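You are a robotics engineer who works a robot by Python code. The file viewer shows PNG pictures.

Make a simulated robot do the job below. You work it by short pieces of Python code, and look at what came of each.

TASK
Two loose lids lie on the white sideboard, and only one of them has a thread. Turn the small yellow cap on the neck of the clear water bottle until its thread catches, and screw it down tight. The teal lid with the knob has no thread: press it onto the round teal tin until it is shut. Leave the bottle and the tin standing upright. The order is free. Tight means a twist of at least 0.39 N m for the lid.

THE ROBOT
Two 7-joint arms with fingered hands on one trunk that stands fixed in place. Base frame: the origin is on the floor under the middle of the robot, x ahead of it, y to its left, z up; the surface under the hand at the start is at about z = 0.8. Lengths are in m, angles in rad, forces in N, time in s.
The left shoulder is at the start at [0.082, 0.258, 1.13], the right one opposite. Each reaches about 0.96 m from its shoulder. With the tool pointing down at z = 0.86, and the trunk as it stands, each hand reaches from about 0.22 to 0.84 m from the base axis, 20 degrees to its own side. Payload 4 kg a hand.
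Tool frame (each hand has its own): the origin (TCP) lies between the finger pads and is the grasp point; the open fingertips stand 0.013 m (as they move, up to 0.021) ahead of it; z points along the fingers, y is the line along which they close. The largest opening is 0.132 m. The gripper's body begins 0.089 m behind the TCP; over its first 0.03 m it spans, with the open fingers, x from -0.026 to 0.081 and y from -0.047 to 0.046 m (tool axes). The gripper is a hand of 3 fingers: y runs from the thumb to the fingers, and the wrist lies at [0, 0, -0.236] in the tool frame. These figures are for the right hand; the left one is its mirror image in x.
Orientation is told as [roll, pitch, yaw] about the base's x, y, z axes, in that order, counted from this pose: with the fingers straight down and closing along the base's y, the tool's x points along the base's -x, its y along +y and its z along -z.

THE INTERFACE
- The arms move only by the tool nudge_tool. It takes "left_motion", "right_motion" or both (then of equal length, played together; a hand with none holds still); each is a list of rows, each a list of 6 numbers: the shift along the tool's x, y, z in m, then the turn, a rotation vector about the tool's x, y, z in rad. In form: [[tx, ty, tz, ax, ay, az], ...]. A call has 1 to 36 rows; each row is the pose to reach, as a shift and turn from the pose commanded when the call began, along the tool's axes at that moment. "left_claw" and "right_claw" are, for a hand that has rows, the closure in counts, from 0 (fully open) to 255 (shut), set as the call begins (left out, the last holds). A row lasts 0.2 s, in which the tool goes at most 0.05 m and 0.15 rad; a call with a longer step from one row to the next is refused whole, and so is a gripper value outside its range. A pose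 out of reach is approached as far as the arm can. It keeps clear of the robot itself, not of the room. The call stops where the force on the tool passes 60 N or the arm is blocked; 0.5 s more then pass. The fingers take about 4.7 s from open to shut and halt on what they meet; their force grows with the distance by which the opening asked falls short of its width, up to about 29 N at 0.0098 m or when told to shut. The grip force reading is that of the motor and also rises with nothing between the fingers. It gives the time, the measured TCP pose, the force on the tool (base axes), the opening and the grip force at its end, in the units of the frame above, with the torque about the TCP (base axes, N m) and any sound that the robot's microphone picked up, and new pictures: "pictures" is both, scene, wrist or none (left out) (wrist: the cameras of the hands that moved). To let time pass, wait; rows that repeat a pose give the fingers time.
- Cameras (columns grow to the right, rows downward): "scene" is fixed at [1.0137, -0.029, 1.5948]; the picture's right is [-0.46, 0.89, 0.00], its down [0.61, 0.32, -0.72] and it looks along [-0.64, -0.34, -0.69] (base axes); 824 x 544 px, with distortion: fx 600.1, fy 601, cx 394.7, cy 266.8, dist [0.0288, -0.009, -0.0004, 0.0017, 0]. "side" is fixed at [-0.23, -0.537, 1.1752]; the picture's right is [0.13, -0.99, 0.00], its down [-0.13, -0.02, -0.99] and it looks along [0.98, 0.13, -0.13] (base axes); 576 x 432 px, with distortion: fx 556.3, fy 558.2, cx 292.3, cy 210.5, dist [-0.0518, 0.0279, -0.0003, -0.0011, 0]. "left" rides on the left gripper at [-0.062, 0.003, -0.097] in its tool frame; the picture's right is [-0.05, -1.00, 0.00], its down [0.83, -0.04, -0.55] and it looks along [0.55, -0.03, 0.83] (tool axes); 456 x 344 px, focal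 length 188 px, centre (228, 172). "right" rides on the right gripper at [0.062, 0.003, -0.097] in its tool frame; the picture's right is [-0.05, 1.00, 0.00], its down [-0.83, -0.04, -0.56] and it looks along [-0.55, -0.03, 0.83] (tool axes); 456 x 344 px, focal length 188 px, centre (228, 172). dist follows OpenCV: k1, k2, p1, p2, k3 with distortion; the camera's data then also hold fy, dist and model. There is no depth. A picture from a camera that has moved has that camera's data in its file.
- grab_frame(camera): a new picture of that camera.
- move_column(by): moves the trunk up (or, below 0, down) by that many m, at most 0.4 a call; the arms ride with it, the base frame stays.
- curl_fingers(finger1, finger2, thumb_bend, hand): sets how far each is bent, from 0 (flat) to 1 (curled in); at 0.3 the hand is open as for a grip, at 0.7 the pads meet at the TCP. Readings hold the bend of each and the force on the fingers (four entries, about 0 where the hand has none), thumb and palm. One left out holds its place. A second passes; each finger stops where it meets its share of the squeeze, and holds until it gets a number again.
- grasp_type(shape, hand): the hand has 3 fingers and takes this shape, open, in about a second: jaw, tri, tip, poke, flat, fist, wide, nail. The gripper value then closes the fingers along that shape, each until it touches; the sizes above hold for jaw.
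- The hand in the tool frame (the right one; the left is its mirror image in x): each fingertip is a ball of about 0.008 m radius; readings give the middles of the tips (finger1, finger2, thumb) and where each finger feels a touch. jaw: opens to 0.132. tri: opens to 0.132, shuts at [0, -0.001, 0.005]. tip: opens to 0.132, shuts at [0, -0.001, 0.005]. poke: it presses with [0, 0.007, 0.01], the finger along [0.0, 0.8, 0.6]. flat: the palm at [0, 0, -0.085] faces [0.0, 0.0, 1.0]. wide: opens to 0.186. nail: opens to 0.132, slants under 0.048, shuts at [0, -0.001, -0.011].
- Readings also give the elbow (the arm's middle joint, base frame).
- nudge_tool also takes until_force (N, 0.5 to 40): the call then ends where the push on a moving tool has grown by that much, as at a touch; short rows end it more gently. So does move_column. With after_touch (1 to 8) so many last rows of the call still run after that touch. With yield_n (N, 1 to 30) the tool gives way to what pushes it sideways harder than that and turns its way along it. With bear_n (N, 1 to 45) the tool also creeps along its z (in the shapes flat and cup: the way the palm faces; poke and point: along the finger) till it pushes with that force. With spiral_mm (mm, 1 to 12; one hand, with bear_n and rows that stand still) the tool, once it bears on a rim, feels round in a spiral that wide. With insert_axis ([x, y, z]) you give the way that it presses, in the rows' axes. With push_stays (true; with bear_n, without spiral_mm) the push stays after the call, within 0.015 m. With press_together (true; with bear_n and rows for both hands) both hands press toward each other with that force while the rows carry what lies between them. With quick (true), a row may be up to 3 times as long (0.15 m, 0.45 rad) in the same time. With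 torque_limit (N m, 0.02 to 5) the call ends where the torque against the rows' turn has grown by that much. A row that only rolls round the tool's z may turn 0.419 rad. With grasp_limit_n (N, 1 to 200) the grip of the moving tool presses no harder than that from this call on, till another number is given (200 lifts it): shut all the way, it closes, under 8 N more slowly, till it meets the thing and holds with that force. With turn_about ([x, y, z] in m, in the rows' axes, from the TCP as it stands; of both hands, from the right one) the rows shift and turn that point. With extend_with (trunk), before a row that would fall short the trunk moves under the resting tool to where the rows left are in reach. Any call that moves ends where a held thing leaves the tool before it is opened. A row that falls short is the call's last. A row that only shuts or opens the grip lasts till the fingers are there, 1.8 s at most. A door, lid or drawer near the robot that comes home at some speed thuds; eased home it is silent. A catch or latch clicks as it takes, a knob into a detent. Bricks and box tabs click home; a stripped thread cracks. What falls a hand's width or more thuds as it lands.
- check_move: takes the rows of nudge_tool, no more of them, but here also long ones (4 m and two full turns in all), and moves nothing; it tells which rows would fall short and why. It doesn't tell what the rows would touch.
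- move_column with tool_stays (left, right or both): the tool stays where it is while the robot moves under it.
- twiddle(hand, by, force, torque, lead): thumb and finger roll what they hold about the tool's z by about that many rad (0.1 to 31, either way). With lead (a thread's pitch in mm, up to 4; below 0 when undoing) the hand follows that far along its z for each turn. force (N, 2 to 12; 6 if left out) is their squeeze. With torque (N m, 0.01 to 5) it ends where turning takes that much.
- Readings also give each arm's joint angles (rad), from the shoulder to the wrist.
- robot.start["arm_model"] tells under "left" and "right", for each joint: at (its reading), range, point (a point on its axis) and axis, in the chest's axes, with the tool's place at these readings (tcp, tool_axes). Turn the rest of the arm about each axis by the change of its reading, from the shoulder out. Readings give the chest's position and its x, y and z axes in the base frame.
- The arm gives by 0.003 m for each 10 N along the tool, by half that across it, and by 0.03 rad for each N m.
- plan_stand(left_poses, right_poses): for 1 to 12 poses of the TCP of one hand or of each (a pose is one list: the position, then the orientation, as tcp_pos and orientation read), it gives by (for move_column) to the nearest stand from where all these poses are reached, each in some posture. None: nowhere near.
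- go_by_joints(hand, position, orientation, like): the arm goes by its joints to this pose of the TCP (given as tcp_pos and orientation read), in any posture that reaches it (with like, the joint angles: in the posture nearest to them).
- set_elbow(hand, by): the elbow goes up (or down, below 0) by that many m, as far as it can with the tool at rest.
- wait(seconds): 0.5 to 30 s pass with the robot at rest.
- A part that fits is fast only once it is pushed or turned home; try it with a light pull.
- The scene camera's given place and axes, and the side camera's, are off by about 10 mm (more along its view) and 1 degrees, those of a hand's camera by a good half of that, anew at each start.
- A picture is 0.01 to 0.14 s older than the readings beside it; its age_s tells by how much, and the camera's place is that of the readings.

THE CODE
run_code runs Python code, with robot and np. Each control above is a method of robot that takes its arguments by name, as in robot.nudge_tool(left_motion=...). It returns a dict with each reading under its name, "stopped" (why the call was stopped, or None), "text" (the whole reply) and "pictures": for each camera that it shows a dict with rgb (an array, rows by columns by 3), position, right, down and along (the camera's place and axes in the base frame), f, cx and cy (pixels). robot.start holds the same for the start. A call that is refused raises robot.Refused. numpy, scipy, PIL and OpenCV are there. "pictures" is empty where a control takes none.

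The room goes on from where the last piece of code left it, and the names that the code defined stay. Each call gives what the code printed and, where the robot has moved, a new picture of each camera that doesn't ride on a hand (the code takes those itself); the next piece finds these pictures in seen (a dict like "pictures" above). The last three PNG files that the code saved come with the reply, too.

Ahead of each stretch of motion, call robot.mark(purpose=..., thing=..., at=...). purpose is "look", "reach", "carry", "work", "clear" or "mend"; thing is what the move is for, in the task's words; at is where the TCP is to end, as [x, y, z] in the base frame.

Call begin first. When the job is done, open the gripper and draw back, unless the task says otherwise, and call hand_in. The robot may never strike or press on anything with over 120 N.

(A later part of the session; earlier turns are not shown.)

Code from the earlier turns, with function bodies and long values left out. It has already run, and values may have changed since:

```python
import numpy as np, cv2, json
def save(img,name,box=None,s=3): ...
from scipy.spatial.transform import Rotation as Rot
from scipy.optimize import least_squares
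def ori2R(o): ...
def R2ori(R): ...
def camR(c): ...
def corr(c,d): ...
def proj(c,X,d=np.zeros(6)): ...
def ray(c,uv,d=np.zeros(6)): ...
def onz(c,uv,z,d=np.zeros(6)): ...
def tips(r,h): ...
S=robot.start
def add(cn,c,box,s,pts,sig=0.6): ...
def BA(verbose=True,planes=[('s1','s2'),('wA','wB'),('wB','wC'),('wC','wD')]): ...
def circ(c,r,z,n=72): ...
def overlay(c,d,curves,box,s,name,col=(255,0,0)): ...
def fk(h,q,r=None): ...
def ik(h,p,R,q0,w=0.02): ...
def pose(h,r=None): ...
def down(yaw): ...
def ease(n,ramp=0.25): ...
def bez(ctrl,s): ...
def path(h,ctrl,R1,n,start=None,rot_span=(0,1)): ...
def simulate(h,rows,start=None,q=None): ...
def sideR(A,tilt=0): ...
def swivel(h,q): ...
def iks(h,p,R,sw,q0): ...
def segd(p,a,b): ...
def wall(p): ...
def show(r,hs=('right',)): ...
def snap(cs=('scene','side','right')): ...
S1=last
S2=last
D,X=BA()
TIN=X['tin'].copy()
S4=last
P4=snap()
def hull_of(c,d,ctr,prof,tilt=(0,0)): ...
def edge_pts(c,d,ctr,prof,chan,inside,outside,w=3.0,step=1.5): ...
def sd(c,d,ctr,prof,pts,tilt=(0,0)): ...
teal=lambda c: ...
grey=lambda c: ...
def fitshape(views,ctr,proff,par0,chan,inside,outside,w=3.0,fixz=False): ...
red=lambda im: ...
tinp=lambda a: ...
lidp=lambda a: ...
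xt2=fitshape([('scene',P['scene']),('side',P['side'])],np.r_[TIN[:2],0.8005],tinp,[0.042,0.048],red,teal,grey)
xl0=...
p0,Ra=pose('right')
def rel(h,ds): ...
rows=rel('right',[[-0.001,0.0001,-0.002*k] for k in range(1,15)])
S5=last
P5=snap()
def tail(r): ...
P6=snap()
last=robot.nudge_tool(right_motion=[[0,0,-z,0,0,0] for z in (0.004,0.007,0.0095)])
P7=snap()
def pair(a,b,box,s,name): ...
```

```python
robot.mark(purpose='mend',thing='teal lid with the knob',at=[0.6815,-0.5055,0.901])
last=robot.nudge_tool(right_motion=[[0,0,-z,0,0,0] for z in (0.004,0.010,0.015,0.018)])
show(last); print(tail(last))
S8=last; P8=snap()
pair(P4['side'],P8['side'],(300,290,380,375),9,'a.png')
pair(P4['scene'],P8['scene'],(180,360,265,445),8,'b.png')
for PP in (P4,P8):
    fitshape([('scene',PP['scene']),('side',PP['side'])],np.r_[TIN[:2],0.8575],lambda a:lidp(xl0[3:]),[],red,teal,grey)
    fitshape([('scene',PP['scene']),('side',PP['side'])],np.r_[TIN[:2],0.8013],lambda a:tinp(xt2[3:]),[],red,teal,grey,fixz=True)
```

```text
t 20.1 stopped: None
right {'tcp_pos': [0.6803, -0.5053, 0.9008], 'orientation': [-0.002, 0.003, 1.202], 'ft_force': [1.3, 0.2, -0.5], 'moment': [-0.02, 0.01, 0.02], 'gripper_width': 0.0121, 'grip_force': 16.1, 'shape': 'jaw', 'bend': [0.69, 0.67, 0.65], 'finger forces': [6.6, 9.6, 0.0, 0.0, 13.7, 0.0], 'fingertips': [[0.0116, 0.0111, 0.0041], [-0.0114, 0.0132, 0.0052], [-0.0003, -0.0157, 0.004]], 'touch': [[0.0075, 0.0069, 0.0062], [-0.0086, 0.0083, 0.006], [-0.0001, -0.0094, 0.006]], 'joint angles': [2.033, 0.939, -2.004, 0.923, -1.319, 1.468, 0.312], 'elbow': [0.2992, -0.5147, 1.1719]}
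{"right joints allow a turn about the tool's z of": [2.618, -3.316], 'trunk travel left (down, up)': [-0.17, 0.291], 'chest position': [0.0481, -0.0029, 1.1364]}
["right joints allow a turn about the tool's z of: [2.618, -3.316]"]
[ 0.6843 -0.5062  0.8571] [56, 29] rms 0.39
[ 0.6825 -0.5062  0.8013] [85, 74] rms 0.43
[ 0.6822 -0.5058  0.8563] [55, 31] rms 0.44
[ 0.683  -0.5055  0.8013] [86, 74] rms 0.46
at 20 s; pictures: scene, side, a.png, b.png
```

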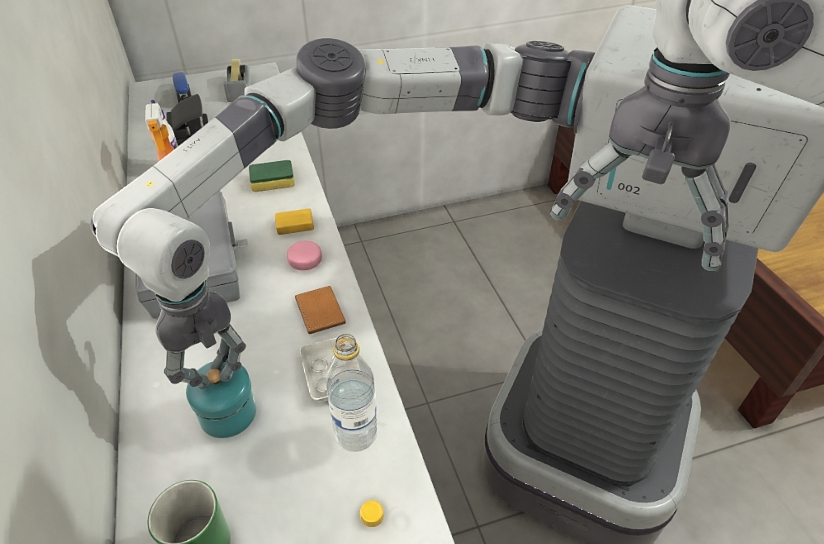

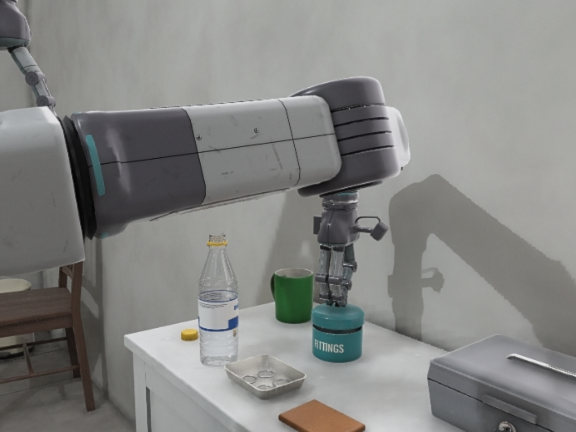

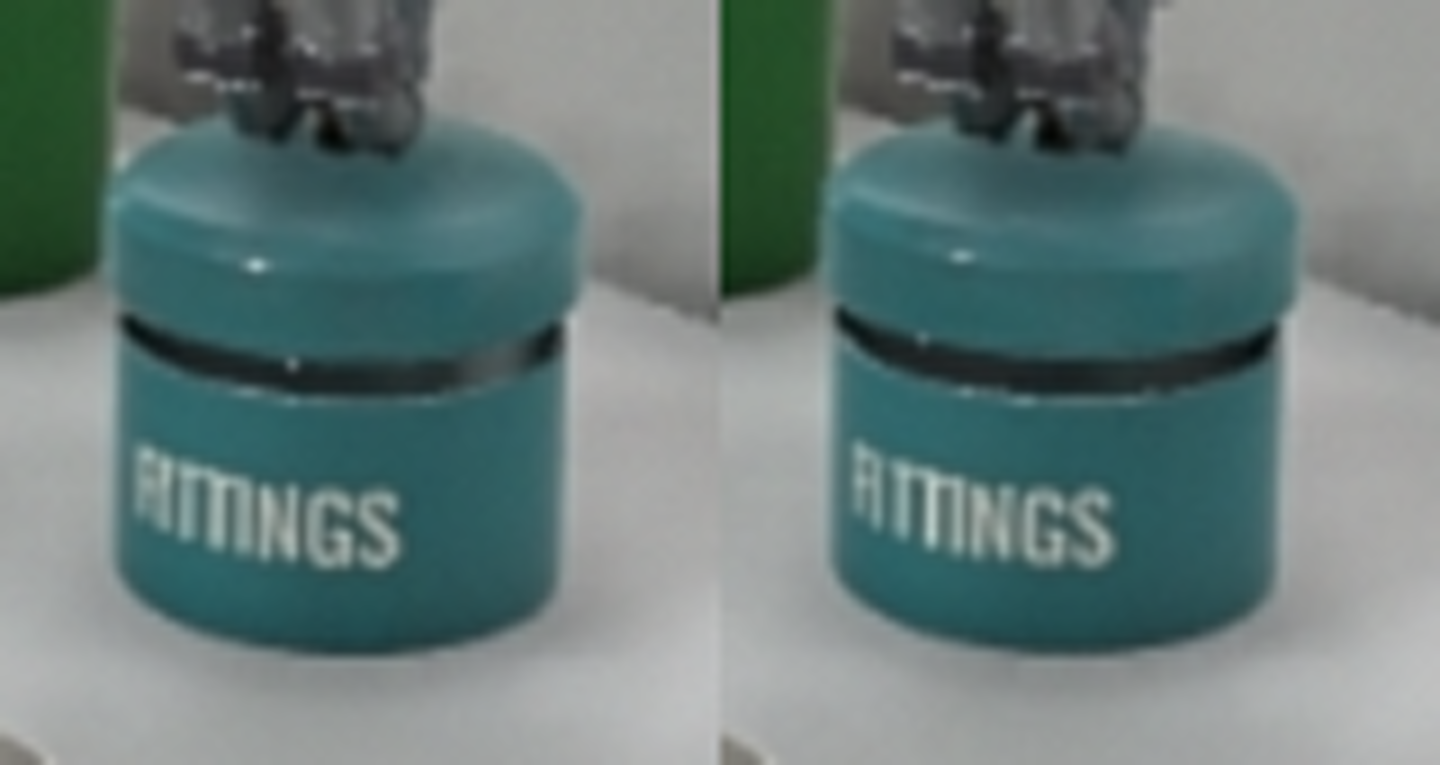

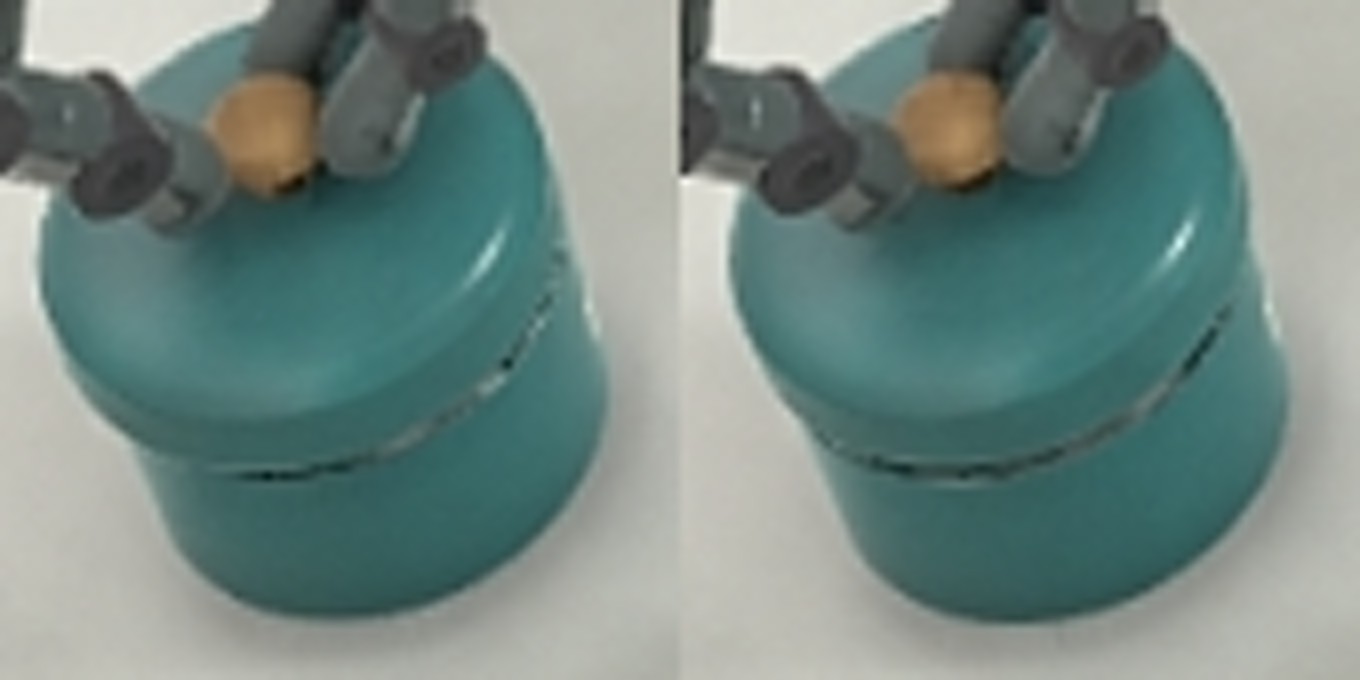

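```python
robot.mark(purpose='work',thing='teal lid with the knob',at=[0.6815,-0.505,0.877])
zs=[0.002,0.005,0.009,0.013,0.017,0.020,0.0225,0.025,0.027,0.029,0.031,0.033,0.034,0.034,0.034]
rows=rel('right',[[0.0009,0.0003,-z] for z in zs])
last=robot.nudge_tool(right_motion=rows,until_force=26)
show(last); print(tail(last))
S9=last; P9=snap()
pair(P6['side'],P9['side'],(300,290,380,375),9,'a.png')
pair(P6['scene'],P9['scene'],(180,360,265,445),8,'b.png')
for PP in (P5,P6,P9):
    fitshape([('scene',PP['scene']),('side',PP['side'])],np.r_[TIN[:2],0.835],lambda a:lidp(xl0[3:]),[],red,teal,grey)
```

```text
t 23.3 stopped: None
right {'tcp_pos': [0.6823, -0.5048, 0.8749], 'orientation': [-0.008, 0.001, 1.199], 'ft_force': [-2.2, -3.5, 15.7], 'mean force': [-1.14, -3.13, 15.02], 'moment': [0.02, -0.03, 0.02], 'gripper_width': 0.0131, 'grip_force': 16.3, 'shape': 'jaw', 'bend': [0.69, 0.67, 0.65], 'finger forces': [8.9, 11.0, 0.0, 0.0, 18.0, 0.0], 'fingertips': [[0.0116, 0.0111, 0.0041], [-0.0114, 0.0132, 0.0052], [-0.0002, -0.0153, 0.0036]], 'touch': [[0.0076, 0.008, 0.0029], [-0.0086, 0.0089, 0.0037], [0.0, -0.0088, 0.0031]], 'joint angles': [1.983, 0.934, -1.997, 0.911, -1.316, 1.421, 0.307], 'elbow': [0.305, -0.5134, 1.1596]}
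{"right joints allow a turn about the tool's z of": [2.618, -3.316], 'trunk travel left (down, up)': [-0.17, 0.291], 'chest position': [0.0466, -0.0024, 1.1365], 'heard': 'snap'}
["right joints allow a turn about the tool's z of: [2.618, -3.316]", 'heard: snap']
[ 0.6829 -0.5064  0.8344] [55, 54] rms 0.37
[ 0.6834 -0.5061  0.8344] [55, 52] rms 0.35
[ 0.6832 -0.5056  0.8344] [54, 48] rms 0.41
at 23 s; pictures: scene, side, a.png, b.png
```

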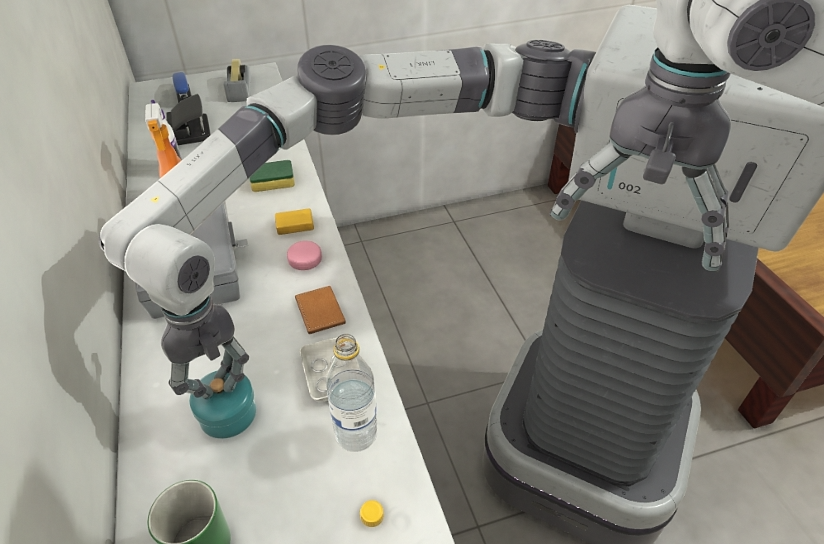

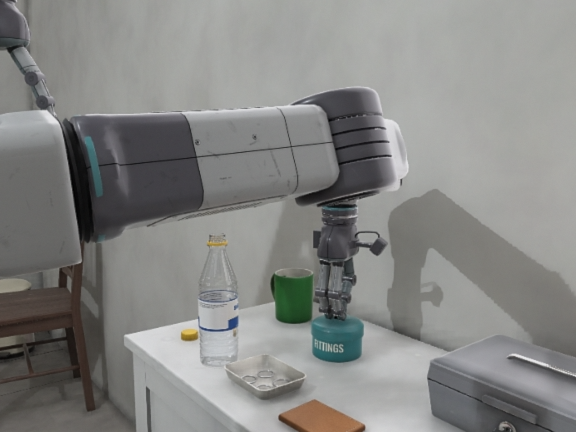

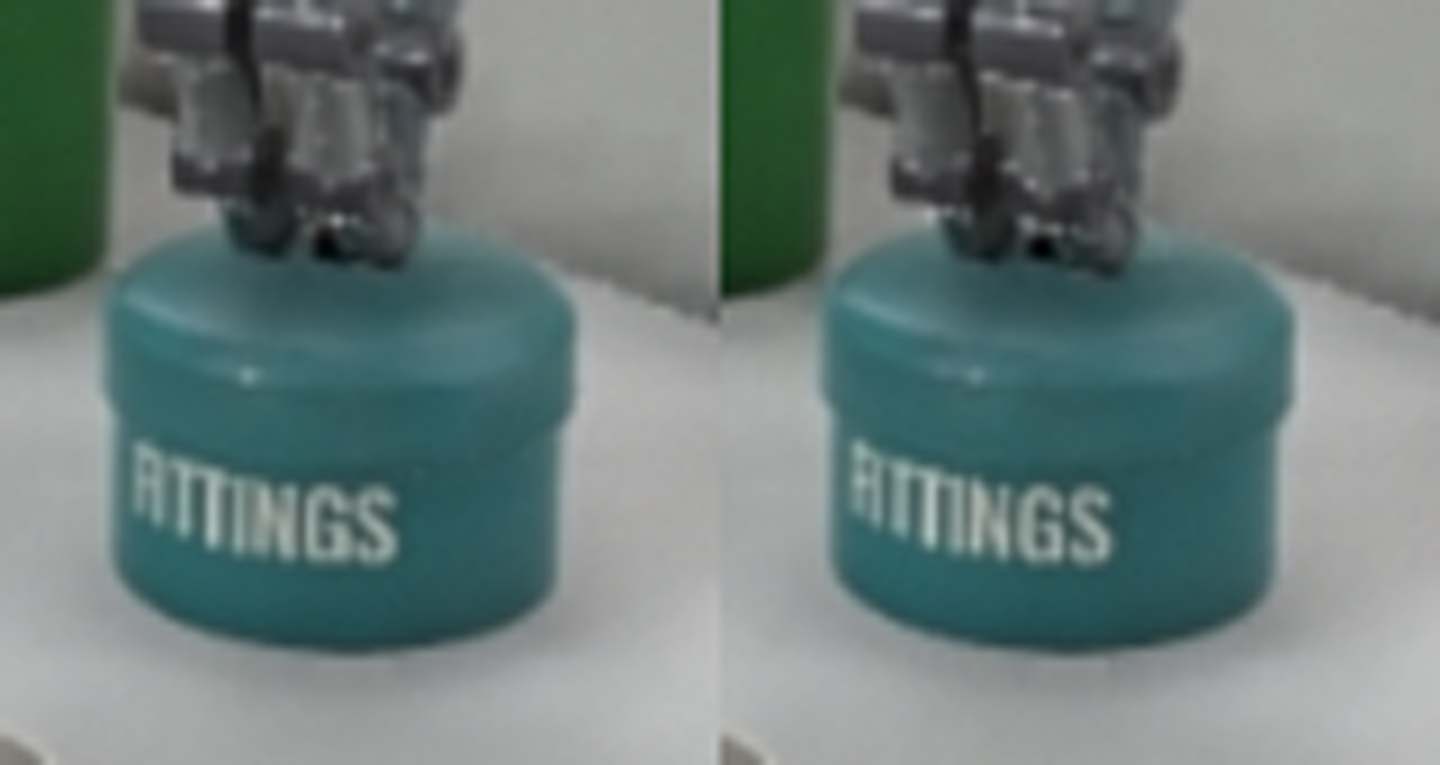

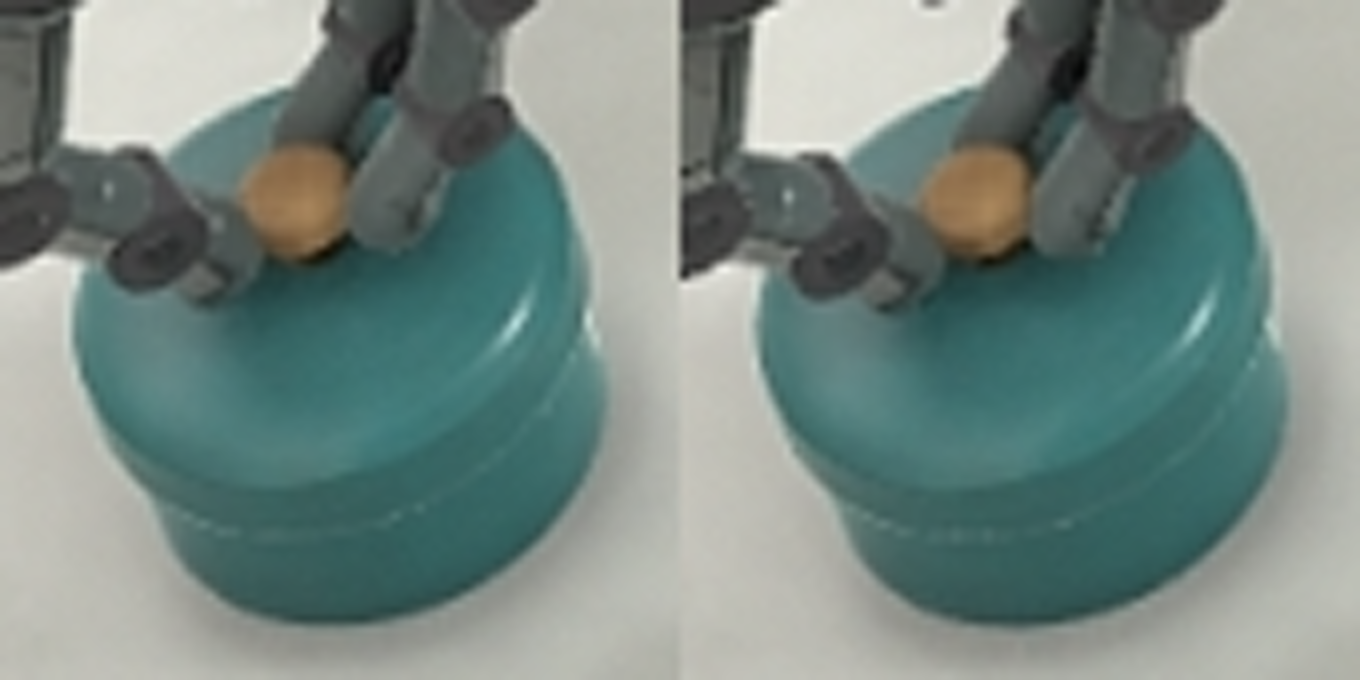

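```python
def fkc(h,q,r=None):
    r=r or last
    t,R,pts,axs=fk(h,q,r); return t+OFF[h],R,pts+OFF[h],axs
OFF={h:np.mean([np.array(s[h+'_tcp_pos'])-fk(h,s[h+'_joint angles'],s)[0] for s in (S,S1,S2,S4,S8)],0) for h in ('left','right')}
print(OFF)
def forearm_frame(pts,axs):
    a=axs[4]; b=axs[5]; c=np.cross(a,b); e=pts[4]+a*((pts[5]-pts[4])@a); return e,a,b,c
t,R,pts,axs=fkc('right',S4['right_joint angles'],S4); e,a,b,c=forearm_frame(pts,axs); print(e-pts[5],(e-pts[5])@b)
cur=[e+np.outer(np.arange(-0.25,0.001,0.005),a)+sb*0.033*b+sc*0.04*c for sb in(-1,1) for sc in(-1,1)]
overlay(P4['scene'],D['scene'],cur,(80,30,380,330),4,'a.png')
def bottle_pts(B):
    return np.vstack([circ(B,r,z,24) for r,z in [(0.0135,1.0128),(0.0165,1.0),(0.022,0.97),(0.032,0.935),(0.032,0.9),(0.032,0.86),(0.032,0.82)]])
BOT=(X['ring']+X['mouth'])/2; BP=bottle_pts(BOT)
def boxd(P_,c,axes,half):
    q=np.abs((P_-c)@np.array(axes).T)-half; return (np.linalg.norm(np.maximum(q,0),axis=1)+np.minimum(q.max(1),0)).min()
def clear(h,q,r=None,Q=None):
    Q=BP if Q is None else Q
    t,R,pts,axs=fkc(h,q,r); e,a,b,c=forearm_frame(pts,axs)
    return np.round([boxd(Q,e-0.13*a,[a,b,c],[0.17,0.035,0.04]),boxd(Q,pts[5]+0.012*R[:,2],[R[:,2],b,np.cross(b,R[:,2])],[0.052,0.04,0.04]),boxd(Q,t+R@[0.025*(1 if h=='right' else -1),0,-0.125],R.T,[0.06,0.02,0.04]),boxd(Q,t+R@[0,0,-0.08],R.T,[0.028,0.065,0.093])],3)
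CAP=X['cap'].copy()
import copy
for up in (0,0.08,0.15,0.22):
    rr={'chest axes':last['chest axes'],'chest position':list(np.array(last['chest position'])+[0,0,up])}
    keep=last; 
    q=np.array([2.,0.4,-2.2,1,-1,1.2,-1.2])
    for sw in (50,60,70,80,90):
        last=rr; q,err=iks('right',np.r_[CAP[:2],0.815]-OFF['right'],down(3.1),np.radians(sw),q); cl=clear('right',q); el=fk('right',q)[2][3]; last=keep
        print(up,sw,q.round(2),round(err,3),cl,el.round(3))
print([round(np.degrees(swivel('right',s['right_joint angles']))) for s in (S1,S2,S4,S5,S8,S9)])
```

```text
{'left': array([ 0.0048, -0.0025, -0.002 ]), 'right': array([ 0.0045, -0.002 , -0.0031])}
[-0.0042 -0.065   0.0003] -0.06514264211276972
0 50 [ 2.08  0.39 -2.49  0.99 -0.83  1.12 -1.24] 0.0 [0.039 0.056 0.054 0.035] [ 0.396 -0.37   1.198]
0 60 [ 2.    0.45 -2.28  0.97 -1.03  1.2  -1.19] 0.0 [0.034 0.058 0.054 0.035] [ 0.395 -0.385  1.175]
0 70 [ 1.9   0.5  -2.05  0.95 -1.23  1.29 -1.15] 0.0 [0.027 0.059 0.054 0.035] [ 0.392 -0.397  1.149]
0 80 [ 1.79  0.53 -1.81  0.94 -1.43  1.38 -1.13] 0.0 [0.018 0.06  0.054 0.035] [ 0.39  -0.404  1.122]
0 90 [ 1.67  0.54 -1.56  0.94 -1.62  1.47 -1.13] 0.0 [0.009 0.06  0.054 0.035] [ 0.387 -0.407  1.094]
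0.08 50 [ 1.93  0.35 -2.5   0.9  -0.83  1.03 -1.26] 0.0 [0.045 0.055 0.054 0.035] [ 0.407 -0.358  1.229]
0.08 60 [ 1.85  0.41 -2.28  0.87 -1.05  1.1  -1.21] 0.0 [0.04  0.057 0.054 0.035] [ 0.403 -0.372  1.208]
0.08 70 [ 1.76  0.46 -2.05  0.86 -1.26  1.19 -1.18] 0.0 [0.035 0.058 0.054 0.035] [ 0.398 -0.383  1.185]
0.08 80 [ 1.66  0.48 -1.81  0.85 -1.46  1.27 -1.16] 0.0 [0.028 0.059 0.054 0.035] [ 0.393 -0.389  1.161]
0.08 90 [ 1.55  0.49 -1.56  0.85 -1.66  1.36 -1.16] 0.0 [0.02  0.059 0.054 0.035] [ 0.387 -0.392  1.136]
0.15 50 [ 1.77  0.29 -2.52  0.76 -0.78  0.96 -1.32] 0.0 [0.047 0.054 0.054 0.035] [ 0.411 -0.339  1.248]
0.15 60 [ 1.7   0.35 -2.29  0.73 -1.01  1.03 -1.27] 0.0 [0.044 0.055 0.054 0.035] [ 0.406 -0.351  1.231]
0.15 70 [ 1.63  0.38 -2.05  0.71 -1.24  1.11 -1.24] 0.0 [0.04  0.056 0.054 0.035] [ 0.4   -0.36   1.212]
0.15 80 [ 1.54  0.41 -1.81  0.7  -1.46  1.18 -1.23] 0.0 [0.034 0.057 0.054 0.035] [ 0.394 -0.365  1.193]
0.15 90 [ 1.45  0.42 -1.56  0.7  -1.68  1.26 -1.23] 0.0 [0.028 0.057 0.054 0.035] [ 0.387 -0.367  1.173]
0.22 50 [ 1.58  0.2  -2.57  0.51 -0.66  0.94 -1.42] 0.016 [0.044 0.051 0.054 0.035] [ 0.405 -0.31   1.254]
0.22 60 [ 1.54  0.22 -2.4   0.48 -0.83  0.98 -1.4 ] 0.0 [0.043 0.052 0.054 0.035] [ 0.402 -0.314  1.245]
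0.22 70 [ 1.49  0.25 -2.14  0.45 -1.09  1.03 -1.37] 0.0 [0.041 0.052 0.054 0.035] [ 0.397 -0.318  1.233]
0.22 80 [ 1.42  0.27 -1.85  0.44 -1.37  1.09 -1.36] 0.0 [0.038 0.053 0.054 0.035] [ 0.391 -0.32   1.221]
0.22 90 [ 1.35  0.28 -1.55  0.44 -1.66  1.15 -1.36] 0.0 [0.034 0.053 0.054 0.035] [ 0.386 -0.322  1.209]
[83, 78, 76, 76, 77, 76]
at 23 s; pictures: a.png
```

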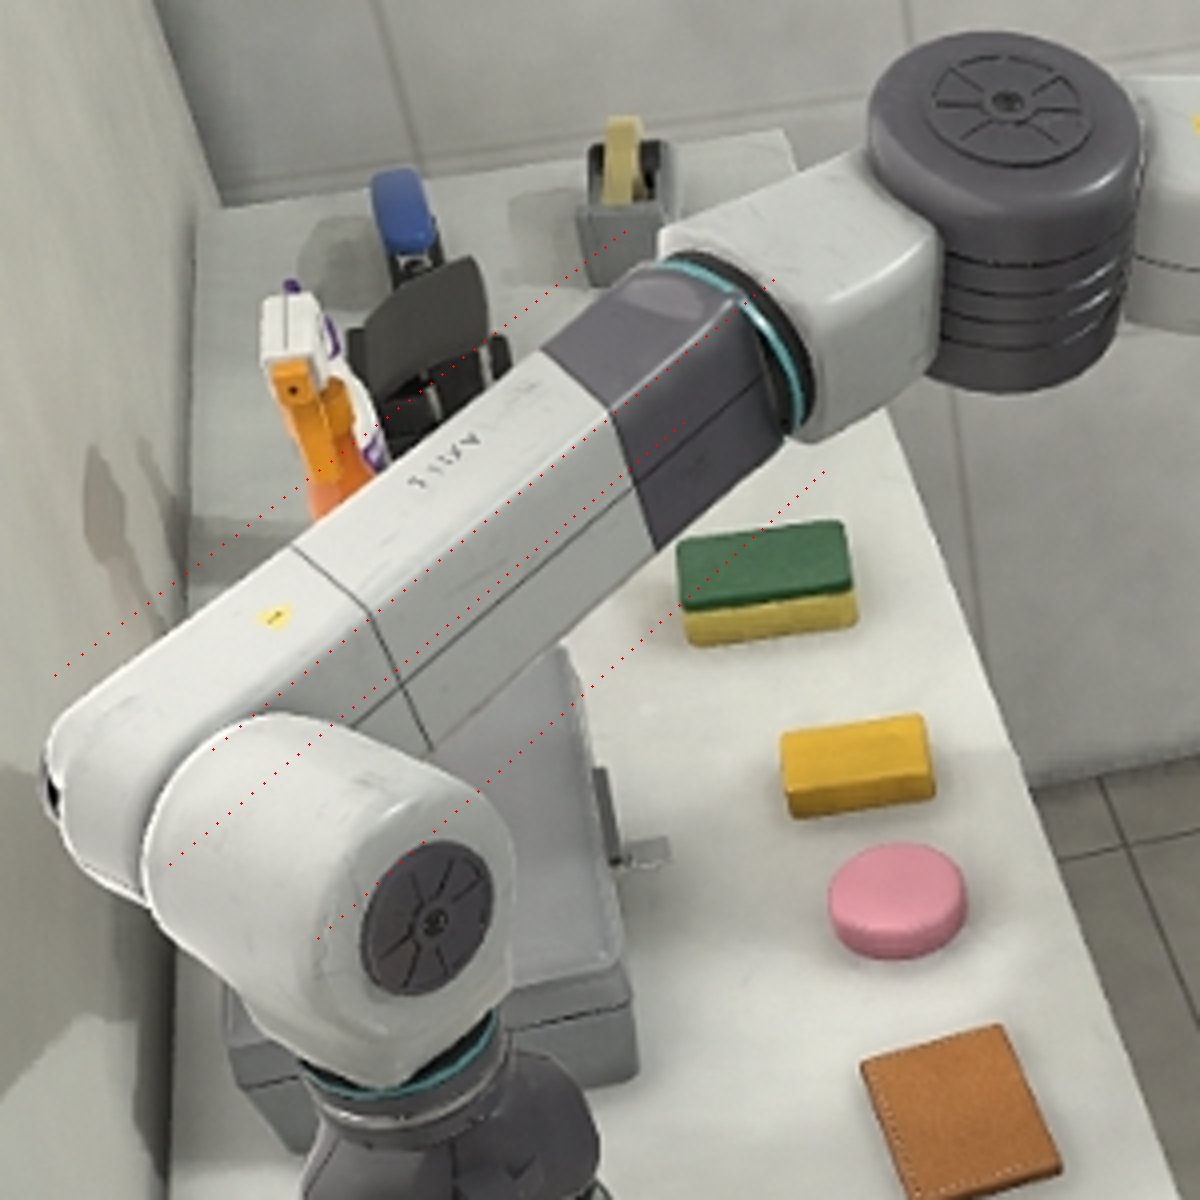

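```python
A=np.radians(-50); RL=sideR(A); ZG=0.903
LG=np.r_[BOT[:2],ZG]-RL[:,2]*0.003
LP=LG-RL[:,2]*0.125
YC=3.55
# right: commanded pose lies 8 mm under the measured one
pc=np.array([0.6820,-0.5052,0.8672]); Rc=down(1.2)
pre=[[0,0,-z,0,0,0] for z in (0.003,0.006,0.0075,0.009)]
st=(pc+[0,0,0.009],Rc)
n=26
rr_=path('right',[[pc[0],pc[1],1.0],[0.72,-0.47,0.98],[0.80,-0.30,0.96],[CAP[0]+0.005,CAP[1],0.96],[CAP[0],CAP[1],0.865]],down(YC),n,start=st,rot_span=(0.08,0.97))
rowsR=pre+[[r[0],r[1],r[2]-0.009]+r[3:] for r in rr_]
rowsL=path('left',[LP-RL[:,2]*0.06+[0,0,0.05],LP],RL,n+4)
print(robot.check_move(right_motion=rowsR,left_motion=rowsL)['text'])
q=np.array(last['right_joint angles'])
oL=simulate('left',rowsL)
for r,(ql,el) in list(zip(rowsR,oL))[::2]+[(rowsR[-1],oL[-1])]:
    p=pc+Rc@np.array(r[:3]); R=Rc@Rot.from_rotvec(r[3:]).as_matrix()
    q,err=iks('right',p-OFF['right'],R,np.radians(78),q)
    print(p.round(3),round(err,3),clear('right',q),'mug',round(np.linalg.norm(p[:2]-X['mug'][:2]),3),'| L',ql.round(2),round(el,3),fk('left',ql)[2][3].round(2))
o=simulate('left',path('left',[LG],RL,8,start=(LP,RL)),(LP,RL),oL[-1][0]); print(o[-1],fk('left',o[-1][0])[2][3])
```

```text
max step 0.0207 0.135
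max step 0.0155 0.078
left hand would fall short: row 22, 23, 24, 25, 26, 27, 28, 29, 30 (row 22: joint 5 at its end (1 is at the shoulder); short by 0.006 m and 0.035 rad; another posture of the arm reaches the last pose; with extend_with the robot looks for a place from which the rows are in reach)
left fingertips at the last pose, as now bent (base frame): [[0.6, -0.17, 0.916], [0.6, -0.17, 0.892], [0.485, -0.265, 0.904]]
right fingertips at the last pose, as now bent (base frame): [[0.734, -0.238, 0.861], [0.713, -0.25, 0.86], [0.713, -0.219, 0.862]]
[ 0.682 -0.505  0.87 ] 0.0 [0.214 0.141 0.131 0.111] mug 0.195 | L [ 2.29  0.19 -1.45  1.23 -1.16  1.92 -0.43] 0.0 [0.38 0.29 1.29]
[ 0.682 -0.505  0.875] 0.0 [0.215 0.142 0.132 0.111] mug 0.195 | L [ 2.28  0.2  -1.44  1.27 -1.18  1.88 -0.43] 0.0 [0.38 0.3  1.29]
[ 0.682 -0.505  0.878] 0.0 [0.216 0.143 0.133 0.111] mug 0.195 | L [ 2.27  0.23 -1.44  1.36 -1.23  1.8  -0.42] 0.0 [0.38 0.3  1.29]
[ 0.682 -0.505  0.891] 0.0 [0.22  0.147 0.136 0.111] mug 0.195 | L [ 2.24  0.27 -1.44  1.48 -1.31  1.69 -0.4 ] 0.0 [0.38 0.32 1.28]
[ 0.684 -0.503  0.916] 0.0 [0.227 0.155 0.141 0.111] mug 0.192 | L [ 2.21  0.3  -1.45  1.62 -1.43  1.54 -0.38] 0.0 [0.38 0.33 1.27]
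[ 0.694 -0.489  0.95 ] 0.0 [0.231 0.166 0.138 0.112] mug 0.177 | L [ 2.18  0.33 -1.47  1.74 -1.57  1.41 -0.33] 0.0 [0.39 0.34 1.26]
[ 0.712 -0.456  0.967] 0.0 [0.217 0.161 0.122 0.1  ] mug 0.148 | L [ 2.15  0.35 -1.5   1.85 -1.73  1.28 -0.27] 0.0 [0.39 0.35 1.25]
[ 0.727 -0.418  0.97 ] 0.0 [0.196 0.151 0.104 0.084] mug 0.126 | L [ 2.12  0.36 -1.55  1.95 -1.94  1.17 -0.19] 0.0 [0.39 0.35 1.24]
[ 0.739 -0.378  0.967] 0.0 [0.174 0.142 0.089 0.069] mug 0.119 | L [ 2.07  0.35 -1.6   2.03 -2.18  1.09 -0.09] 0.0 [0.4  0.35 1.22]
[ 0.745 -0.338  0.96 ] 0.0 [0.154 0.136 0.079 0.058] mug 0.13 | L [ 2.    0.33 -1.65  2.08 -2.47  1.05  0.01] 0.0 [0.41 0.34 1.19]
[ 0.745 -0.298  0.949] 0.0 [0.137 0.129 0.073 0.053] mug 0.155 | L [ 1.9   0.32 -1.71  2.1  -2.78  1.02  0.09] 0.0 [0.41 0.33 1.16]
[ 0.738 -0.262  0.931] 0.0 [0.12  0.115 0.071 0.054] mug 0.188 | L [ 2.66 -0.4  -2.26  2.04 -2.86  1.04  1.24] 0.201 [0.29 0.1  1.35]
[ 0.726 -0.239  0.903] 0.0 [0.096 0.093 0.067 0.057] mug 0.213 | L [ 2.55 -0.4  -2.25  1.98 -2.86  1.12  1.1 ] 0.491 [0.31 0.1  1.32]
[ 0.72  -0.233  0.879] 0.0 [0.075 0.077 0.062 0.06 ] mug 0.221 | L [ 2.49 -0.4  -2.24  1.93 -2.86  1.15  1.02] 0.712 [0.32 0.1  1.31]
[ 0.719 -0.233  0.867] 0.0 [0.064 0.071 0.057 0.06 ] mug 0.222 | L [ 2.47 -0.4  -2.23  1.91 -2.86  1.15  0.98] 0.827 [0.33 0.1  1.3 ]
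[ 0.719 -0.233  0.865] 0.0 [0.063 0.07  0.056 0.06 ] mug 0.223 | L [ 2.47 -0.4  -2.23  1.91 -2.86  1.15  0.98] 0.841 [0.33 0.1  1.3 ]
max step 0.0208 0.0
(array([ 2.212 , -0.4014, -2.1906,  1.4142, -2.8623,  0.7882,  0.6685]), np.float64(0.8545402632181808)) [0.3647 0.1016 1.2367]
at 23 s; pictures: scene, side
```

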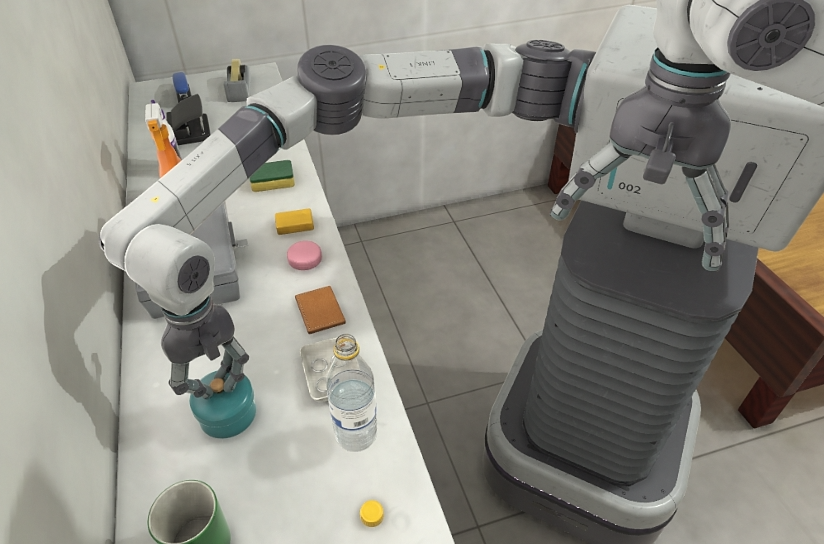

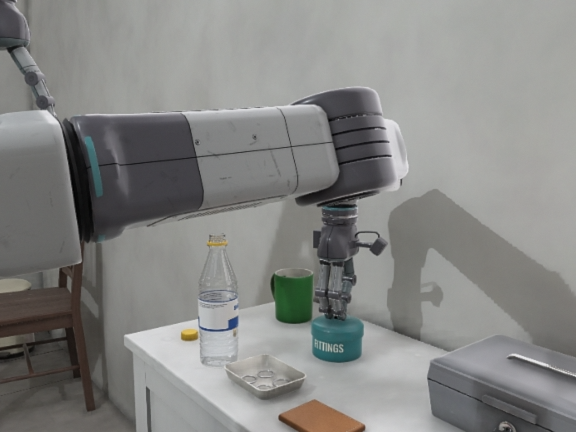

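```python
def iks_free(h,p,R,sw,q0):
    def f(q):
        t,Rt,_,_=fk(h,q); return np.r_[(t-p)*10,Rot.from_matrix(R.T@Rt).as_rotvec()*3,0.3*np.angle(np.exp(1j*(swivel(h,q)-sw)))]
    s=least_squares(f,q0); return s.x,np.linalg.norm(s.fun)
for Ad in (-35,-50,-65,-80,-95):
  for tilt in (0,20):
    R=sideR(np.radians(Ad),np.radians(tilt))
    for sw in (70,100,130):
        out=[]; q=np.array([1.5,0.3,-1.6,2,-3.3,1,0.2])
        for back in (0.125,0.003):
            q,err=iks_free('left',np.r_[BOT[:2],ZG]-R[:,2]*back-OFF['left'],R,np.radians(sw),q); out.append((q.round(2),round(err,2)))
        print(Ad,tilt,sw,*out[0],*out[1],fk('left',q)[2][3].round(2))
```

```text
-35 0 70 [ 1.77 -0.08 -1.99  1.88 -3.36  1.39  0.4 ] 0.0 [ 1.7  -0.21 -1.92  1.42 -3.37  1.08  0.39] 0.0 [0.41 0.16 1.09]
-35 0 100 [ 1.38  0.1  -1.7   1.91 -3.59  1.23  0.02] 0.0 [ 1.37 -0.09 -1.59  1.46 -3.57  0.95  0.03] 0.0 [0.39 0.2  0.99]
-35 0 130 [ 0.94  0.15 -1.36  1.94 -3.73  0.99 -0.36] 0.0 [ 1.02 -0.09 -1.25  1.49 -3.71  0.76 -0.34] 0.0 [0.33 0.2  0.9 ]
-35 20 70 [ 1.95 -0.01 -1.78  1.85 -2.76  1.17  0.12] 0.0 [ 1.82 -0.18 -1.82  1.37 -2.8   0.9   0.03] 0.0 [0.41 0.17 1.13]
-35 20 100 [ 1.51  0.09 -1.47  1.89 -2.95  1.24 -0.3 ] 0.0 [ 1.47 -0.1  -1.47  1.41 -2.98  0.95 -0.36] 0.0 [0.4  0.19 1.03]
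-35 20 130 [ 1.07  0.05 -1.16  1.92 -3.14  1.24 -0.73] 0.0 [ 1.11 -0.13 -1.13  1.44 -3.16  0.95 -0.76] 0.0 [0.35 0.18 0.93]
-50 0 70 [ 1.78  0.16 -2.01  1.96 -3.59  1.01  0.48] 0.0 [ 1.71 -0.08 -1.93  1.49 -3.57  0.79  0.51] 0.0 [0.42 0.2  1.09]
-50 0 100 [ 1.36  0.33 -1.62  1.96 -3.6   0.77  0.02] 0.0 [ 1.37  0.03 -1.55  1.5  -3.59  0.59  0.05] 0.0 [0.39 0.24 0.99]
-50 0 130 [ 0.89  0.32 -1.17  1.92 -3.41  0.51 -0.6 ] 0.0 [ 1.02  0.01 -1.15  1.46 -3.39  0.38 -0.62] 0.0 [0.33 0.23 0.9 ]
-50 20 70 [ 1.95  0.2  -1.81  1.9  -2.8   0.76 -0.01] 0.0 [ 1.83 -0.07 -1.82  1.4  -2.78  0.56 -0.1 ] 0.0 [0.42 0.2  1.13]
-50 20 100 [ 1.5   0.3  -1.43  1.89 -2.75  0.83 -0.56] 0.0 [ 1.47  0.01 -1.46  1.39 -2.75  0.62 -0.65] 0.0 [0.41 0.23 1.03]
-50 20 130 [ 1.04  0.21 -1.04  1.89 -2.77  0.91 -1.06] 0.0 [ 1.11 -0.04 -1.08  1.4  -2.77  0.69 -1.15] 0.0 [0.36 0.22 0.93]
-65 0 70 [ 1.77  0.32 -2.02  1.9  -3.97  0.64  0.76] 0.0 [ 1.71 -0.   -1.95  1.48 -3.96  0.53  0.84] 0.0 [0.42 0.23 1.09]
-65 0 100 [ 1.33  0.45 -1.51  1.86 -3.64  0.26  0.07] 0.0 [ 1.38  0.09 -1.51  1.44 -3.7   0.21  0.15] 0.0 [0.39 0.26 0.99]
-65 0 130 [ 1.11  0.42 -1.3   1.63 -2.33  0.   -1.43] 0.08 [ 1.24  0.08 -1.33  1.27 -2.81  0.   -0.9 ] 0.1 [0.38 0.25 0.96]
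-65 20 70 [ 1.95  0.33 -1.85  1.76 -2.6   0.27 -0.36] 0.0 [ 1.82 -0.01 -1.86  1.26 -2.34  0.13 -0.65] 0.0 [0.42 0.23 1.13]
-65 20 100 [ 1.5   0.4  -1.44  1.7  -2.15  0.42 -1.24] 0.0 [ 1.48  0.06 -1.52  1.22 -1.96  0.28 -1.48] 0.0 [0.41 0.25 1.03]
-65 20 130 [ 1.05  0.29 -0.98  1.7  -2.18  0.69 -1.66] 0.0 [ 1.14 -0.01 -1.09  1.23 -2.11  0.52 -1.82] 0.0 [0.36 0.23 0.94]
-80 0 70 [ 1.72  0.32 -1.96  1.36 -2.27 -0.53 -0.93] 0.0 [ 1.66 -0.03 -1.91  1.   -2.33 -0.5  -0.8 ] 0.0 [0.42 0.22 1.08]
-80 0 100 [ 1.33  0.42 -1.4   1.58 -3.48 -0.28 -0.08] 0.0 [ 1.38  0.06 -1.42  1.2  -3.43 -0.28 -0.14] 0.0 [0.4  0.25 1.  ]
-80 0 130 [ 0.95  0.34 -1.02  1.7  -4.47 -0.42  0.6 ] 0.0 [ 1.09  0.02 -1.12  1.34 -4.41 -0.36  0.5 ] 0.0 [0.35 0.24 0.92]
-80 20 70 [ 1.95  0.35 -1.95  1.79 -4.34  0.    1.29] 0.01 [ 1.82  0.01 -1.99  1.43 -4.75  0.06  1.7 ] 0.0 [0.42 0.23 1.13]
-80 20 100 [ 1.51  0.43 -1.52  1.8  -4.9  -0.34  1.5 ] 0.0 [ 1.5   0.08 -1.59  1.42 -4.86 -0.28  1.43] 0.0 [0.41 0.25 1.03]
-80 20 130 [ 1.11  0.3  -1.06  1.8  -5.06 -0.73  1.31] 0.0 [ 1.19  0.01 -1.2   1.41 -5.07 -0.59  1.25] 0.0 [0.37 0.23 0.95]
-95 0 70 [ 1.65  0.19 -1.82  1.03 -2.84 -0.85 -0.41] 0.0 [ 1.59 -0.13 -1.75  0.73 -2.91 -0.81 -0.35] 0.0 [0.41 0.18 1.06]
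-95 0 100 [ 1.37  0.26 -1.32  1.17 -3.53 -0.79 -0.06] 0.0 [ 1.39 -0.07 -1.33  0.88 -3.56 -0.75 -0.08] 0.0 [0.39 0.2  1.01]
-95 0 130 [ 1.09  0.18 -0.9   1.26 -4.1  -0.9   0.23] 0.0 [ 1.18 -0.11 -0.97  0.98 -4.11 -0.82  0.15] 0.0 [0.37 0.19 0.95]
-95 20 70 [ 1.85  0.24 -1.77  1.29 -3.4  -0.63  0.21] 0.0 [ 1.74 -0.08 -1.75  0.99 -3.46 -0.6   0.22] 0.0 [0.42 0.2  1.11]
-95 20 100 [ 1.53  0.29 -1.35  1.41 -4.09 -0.73  0.6 ] 0.0 [ 1.5  -0.03 -1.4   1.1  -4.11 -0.66  0.54] 0.0 [0.41 0.22 1.04]
-95 20 130 [ 1.22  0.18 -0.95  1.44 -4.56 -0.98  0.76] 0.0 [ 1.27 -0.09 -1.06  1.14 -4.58 -0.85  0.67] 0.0 [0.38 0.2  0.97]
at 23 s; pictures: none, as the robot has not moved
```

```python
robot.mark(purpose='clear',thing='teal lid with the knob',at=[0.682,-0.505,0.877])
last=robot.nudge_tool(right_motion=[[0,0,-z,0,0,0] for z in (0.003,0.006,0.0075,0.009)],right_claw=152)
show(last); print(tail(last))
if 'pop' not in last['text'] and last['right_gripper_width']>0.024:
    robot.mark(purpose='reach',thing='small yellow cap',at=[float(CAP[0]),float(CAP[1]),0.815])
    p0,_=pose('right')
    rows=path('right',[[p0[0],p0[1],1.0],[0.72,-0.47,0.98],[0.80,-0.30,0.96],[CAP[0]+0.005,CAP[1],0.96],[CAP[0],CAP[1],0.86]],down(YC),25,rot_span=(0.08,0.97))
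    last=robot.nudge_tool(right_motion=rows)
    show(last); print(tail(last))
S10=last; P10=snap()
q=np.array(last['right_joint angles']); print(np.degrees(swivel('right',q)),clear('right',q))
save(P10['right']['rgb'],'a.png',s=3)
pair(P9['side'],P10['side'],(300,290,380,375),9,'b.png')
```

```text
t 24.6 stopped: None
right {'tcp_pos': [0.6814, -0.5044, 0.8762], 'orientation': [-0.001, 0.003, 1.203], 'ft_force': [-0.6, 0.4, 0.1], 'moment': [0.01, 0.02, 0.01], 'gripper_width': 0.0568, 'grip_force': 0.1, 'shape': 'jaw', 'bend': [0.54, 0.53, 0.53], 'finger forces': [0.0, 0.0, 0.1, 0.1, 0.0, 0.1], 'fingertips': [[0.0115, 0.0349, 0.0045], [-0.0121, 0.0363, 0.0055], [-0.0001, -0.037, 0.0041]], 'joint angles': [1.988, 0.935, -1.998, 0.92, -1.319, 1.428, 0.312], 'elbow': [0.3037, -0.5146, 1.1619]}
{"right joints allow a turn about the tool's z of": [2.618, -3.316], 'trunk travel left (down, up)': [-0.17, 0.291], 'chest position': [0.0485, -0.0015, 1.1367]}
["right joints allow a turn about the tool's z of: [2.618, -3.316]"]
max step 0.0217 0.141
t 30.1 stopped: None
right {'tcp_pos': [0.7191, -0.2337, 0.8608], 'orientation': [-0.002, -0.001, -2.743], 'ft_force': [-0.3, -0.5, -0.3], 'moment': [0.0, 0.01, 0.0], 'gripper_width': 0.0539, 'grip_force': 0.0, 'shape': 'jaw', 'bend': [0.54, 0.54, 0.53], 'finger forces': [0.0, 0.1, 0.0, 0.1, 0.0, 0.0], 'fingertips': [[0.0124, 0.0355, 0.0057], [-0.0122, 0.0355, 0.0057], [0.0001, -0.0359, 0.0037]], 'joint angles': [1.904, 0.541, -1.895, 0.974, -1.339, 1.407, -1.571], 'elbow': [0.3883, -0.4086, 1.1544]}
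{"right joints allow a turn about the tool's z of": [4.538, -1.396], 'trunk travel left (down, up)': [-0.17, 0.291], 'chest position': [0.0497, -0.0014, 1.1365]}
["right joints allow a turn about the tool's z of: [4.538, -1.396]"]
76.65850790683142 [0.061 0.071 0.057 0.062]
at 30 s; pictures: scene, side, a.png, b.png
```

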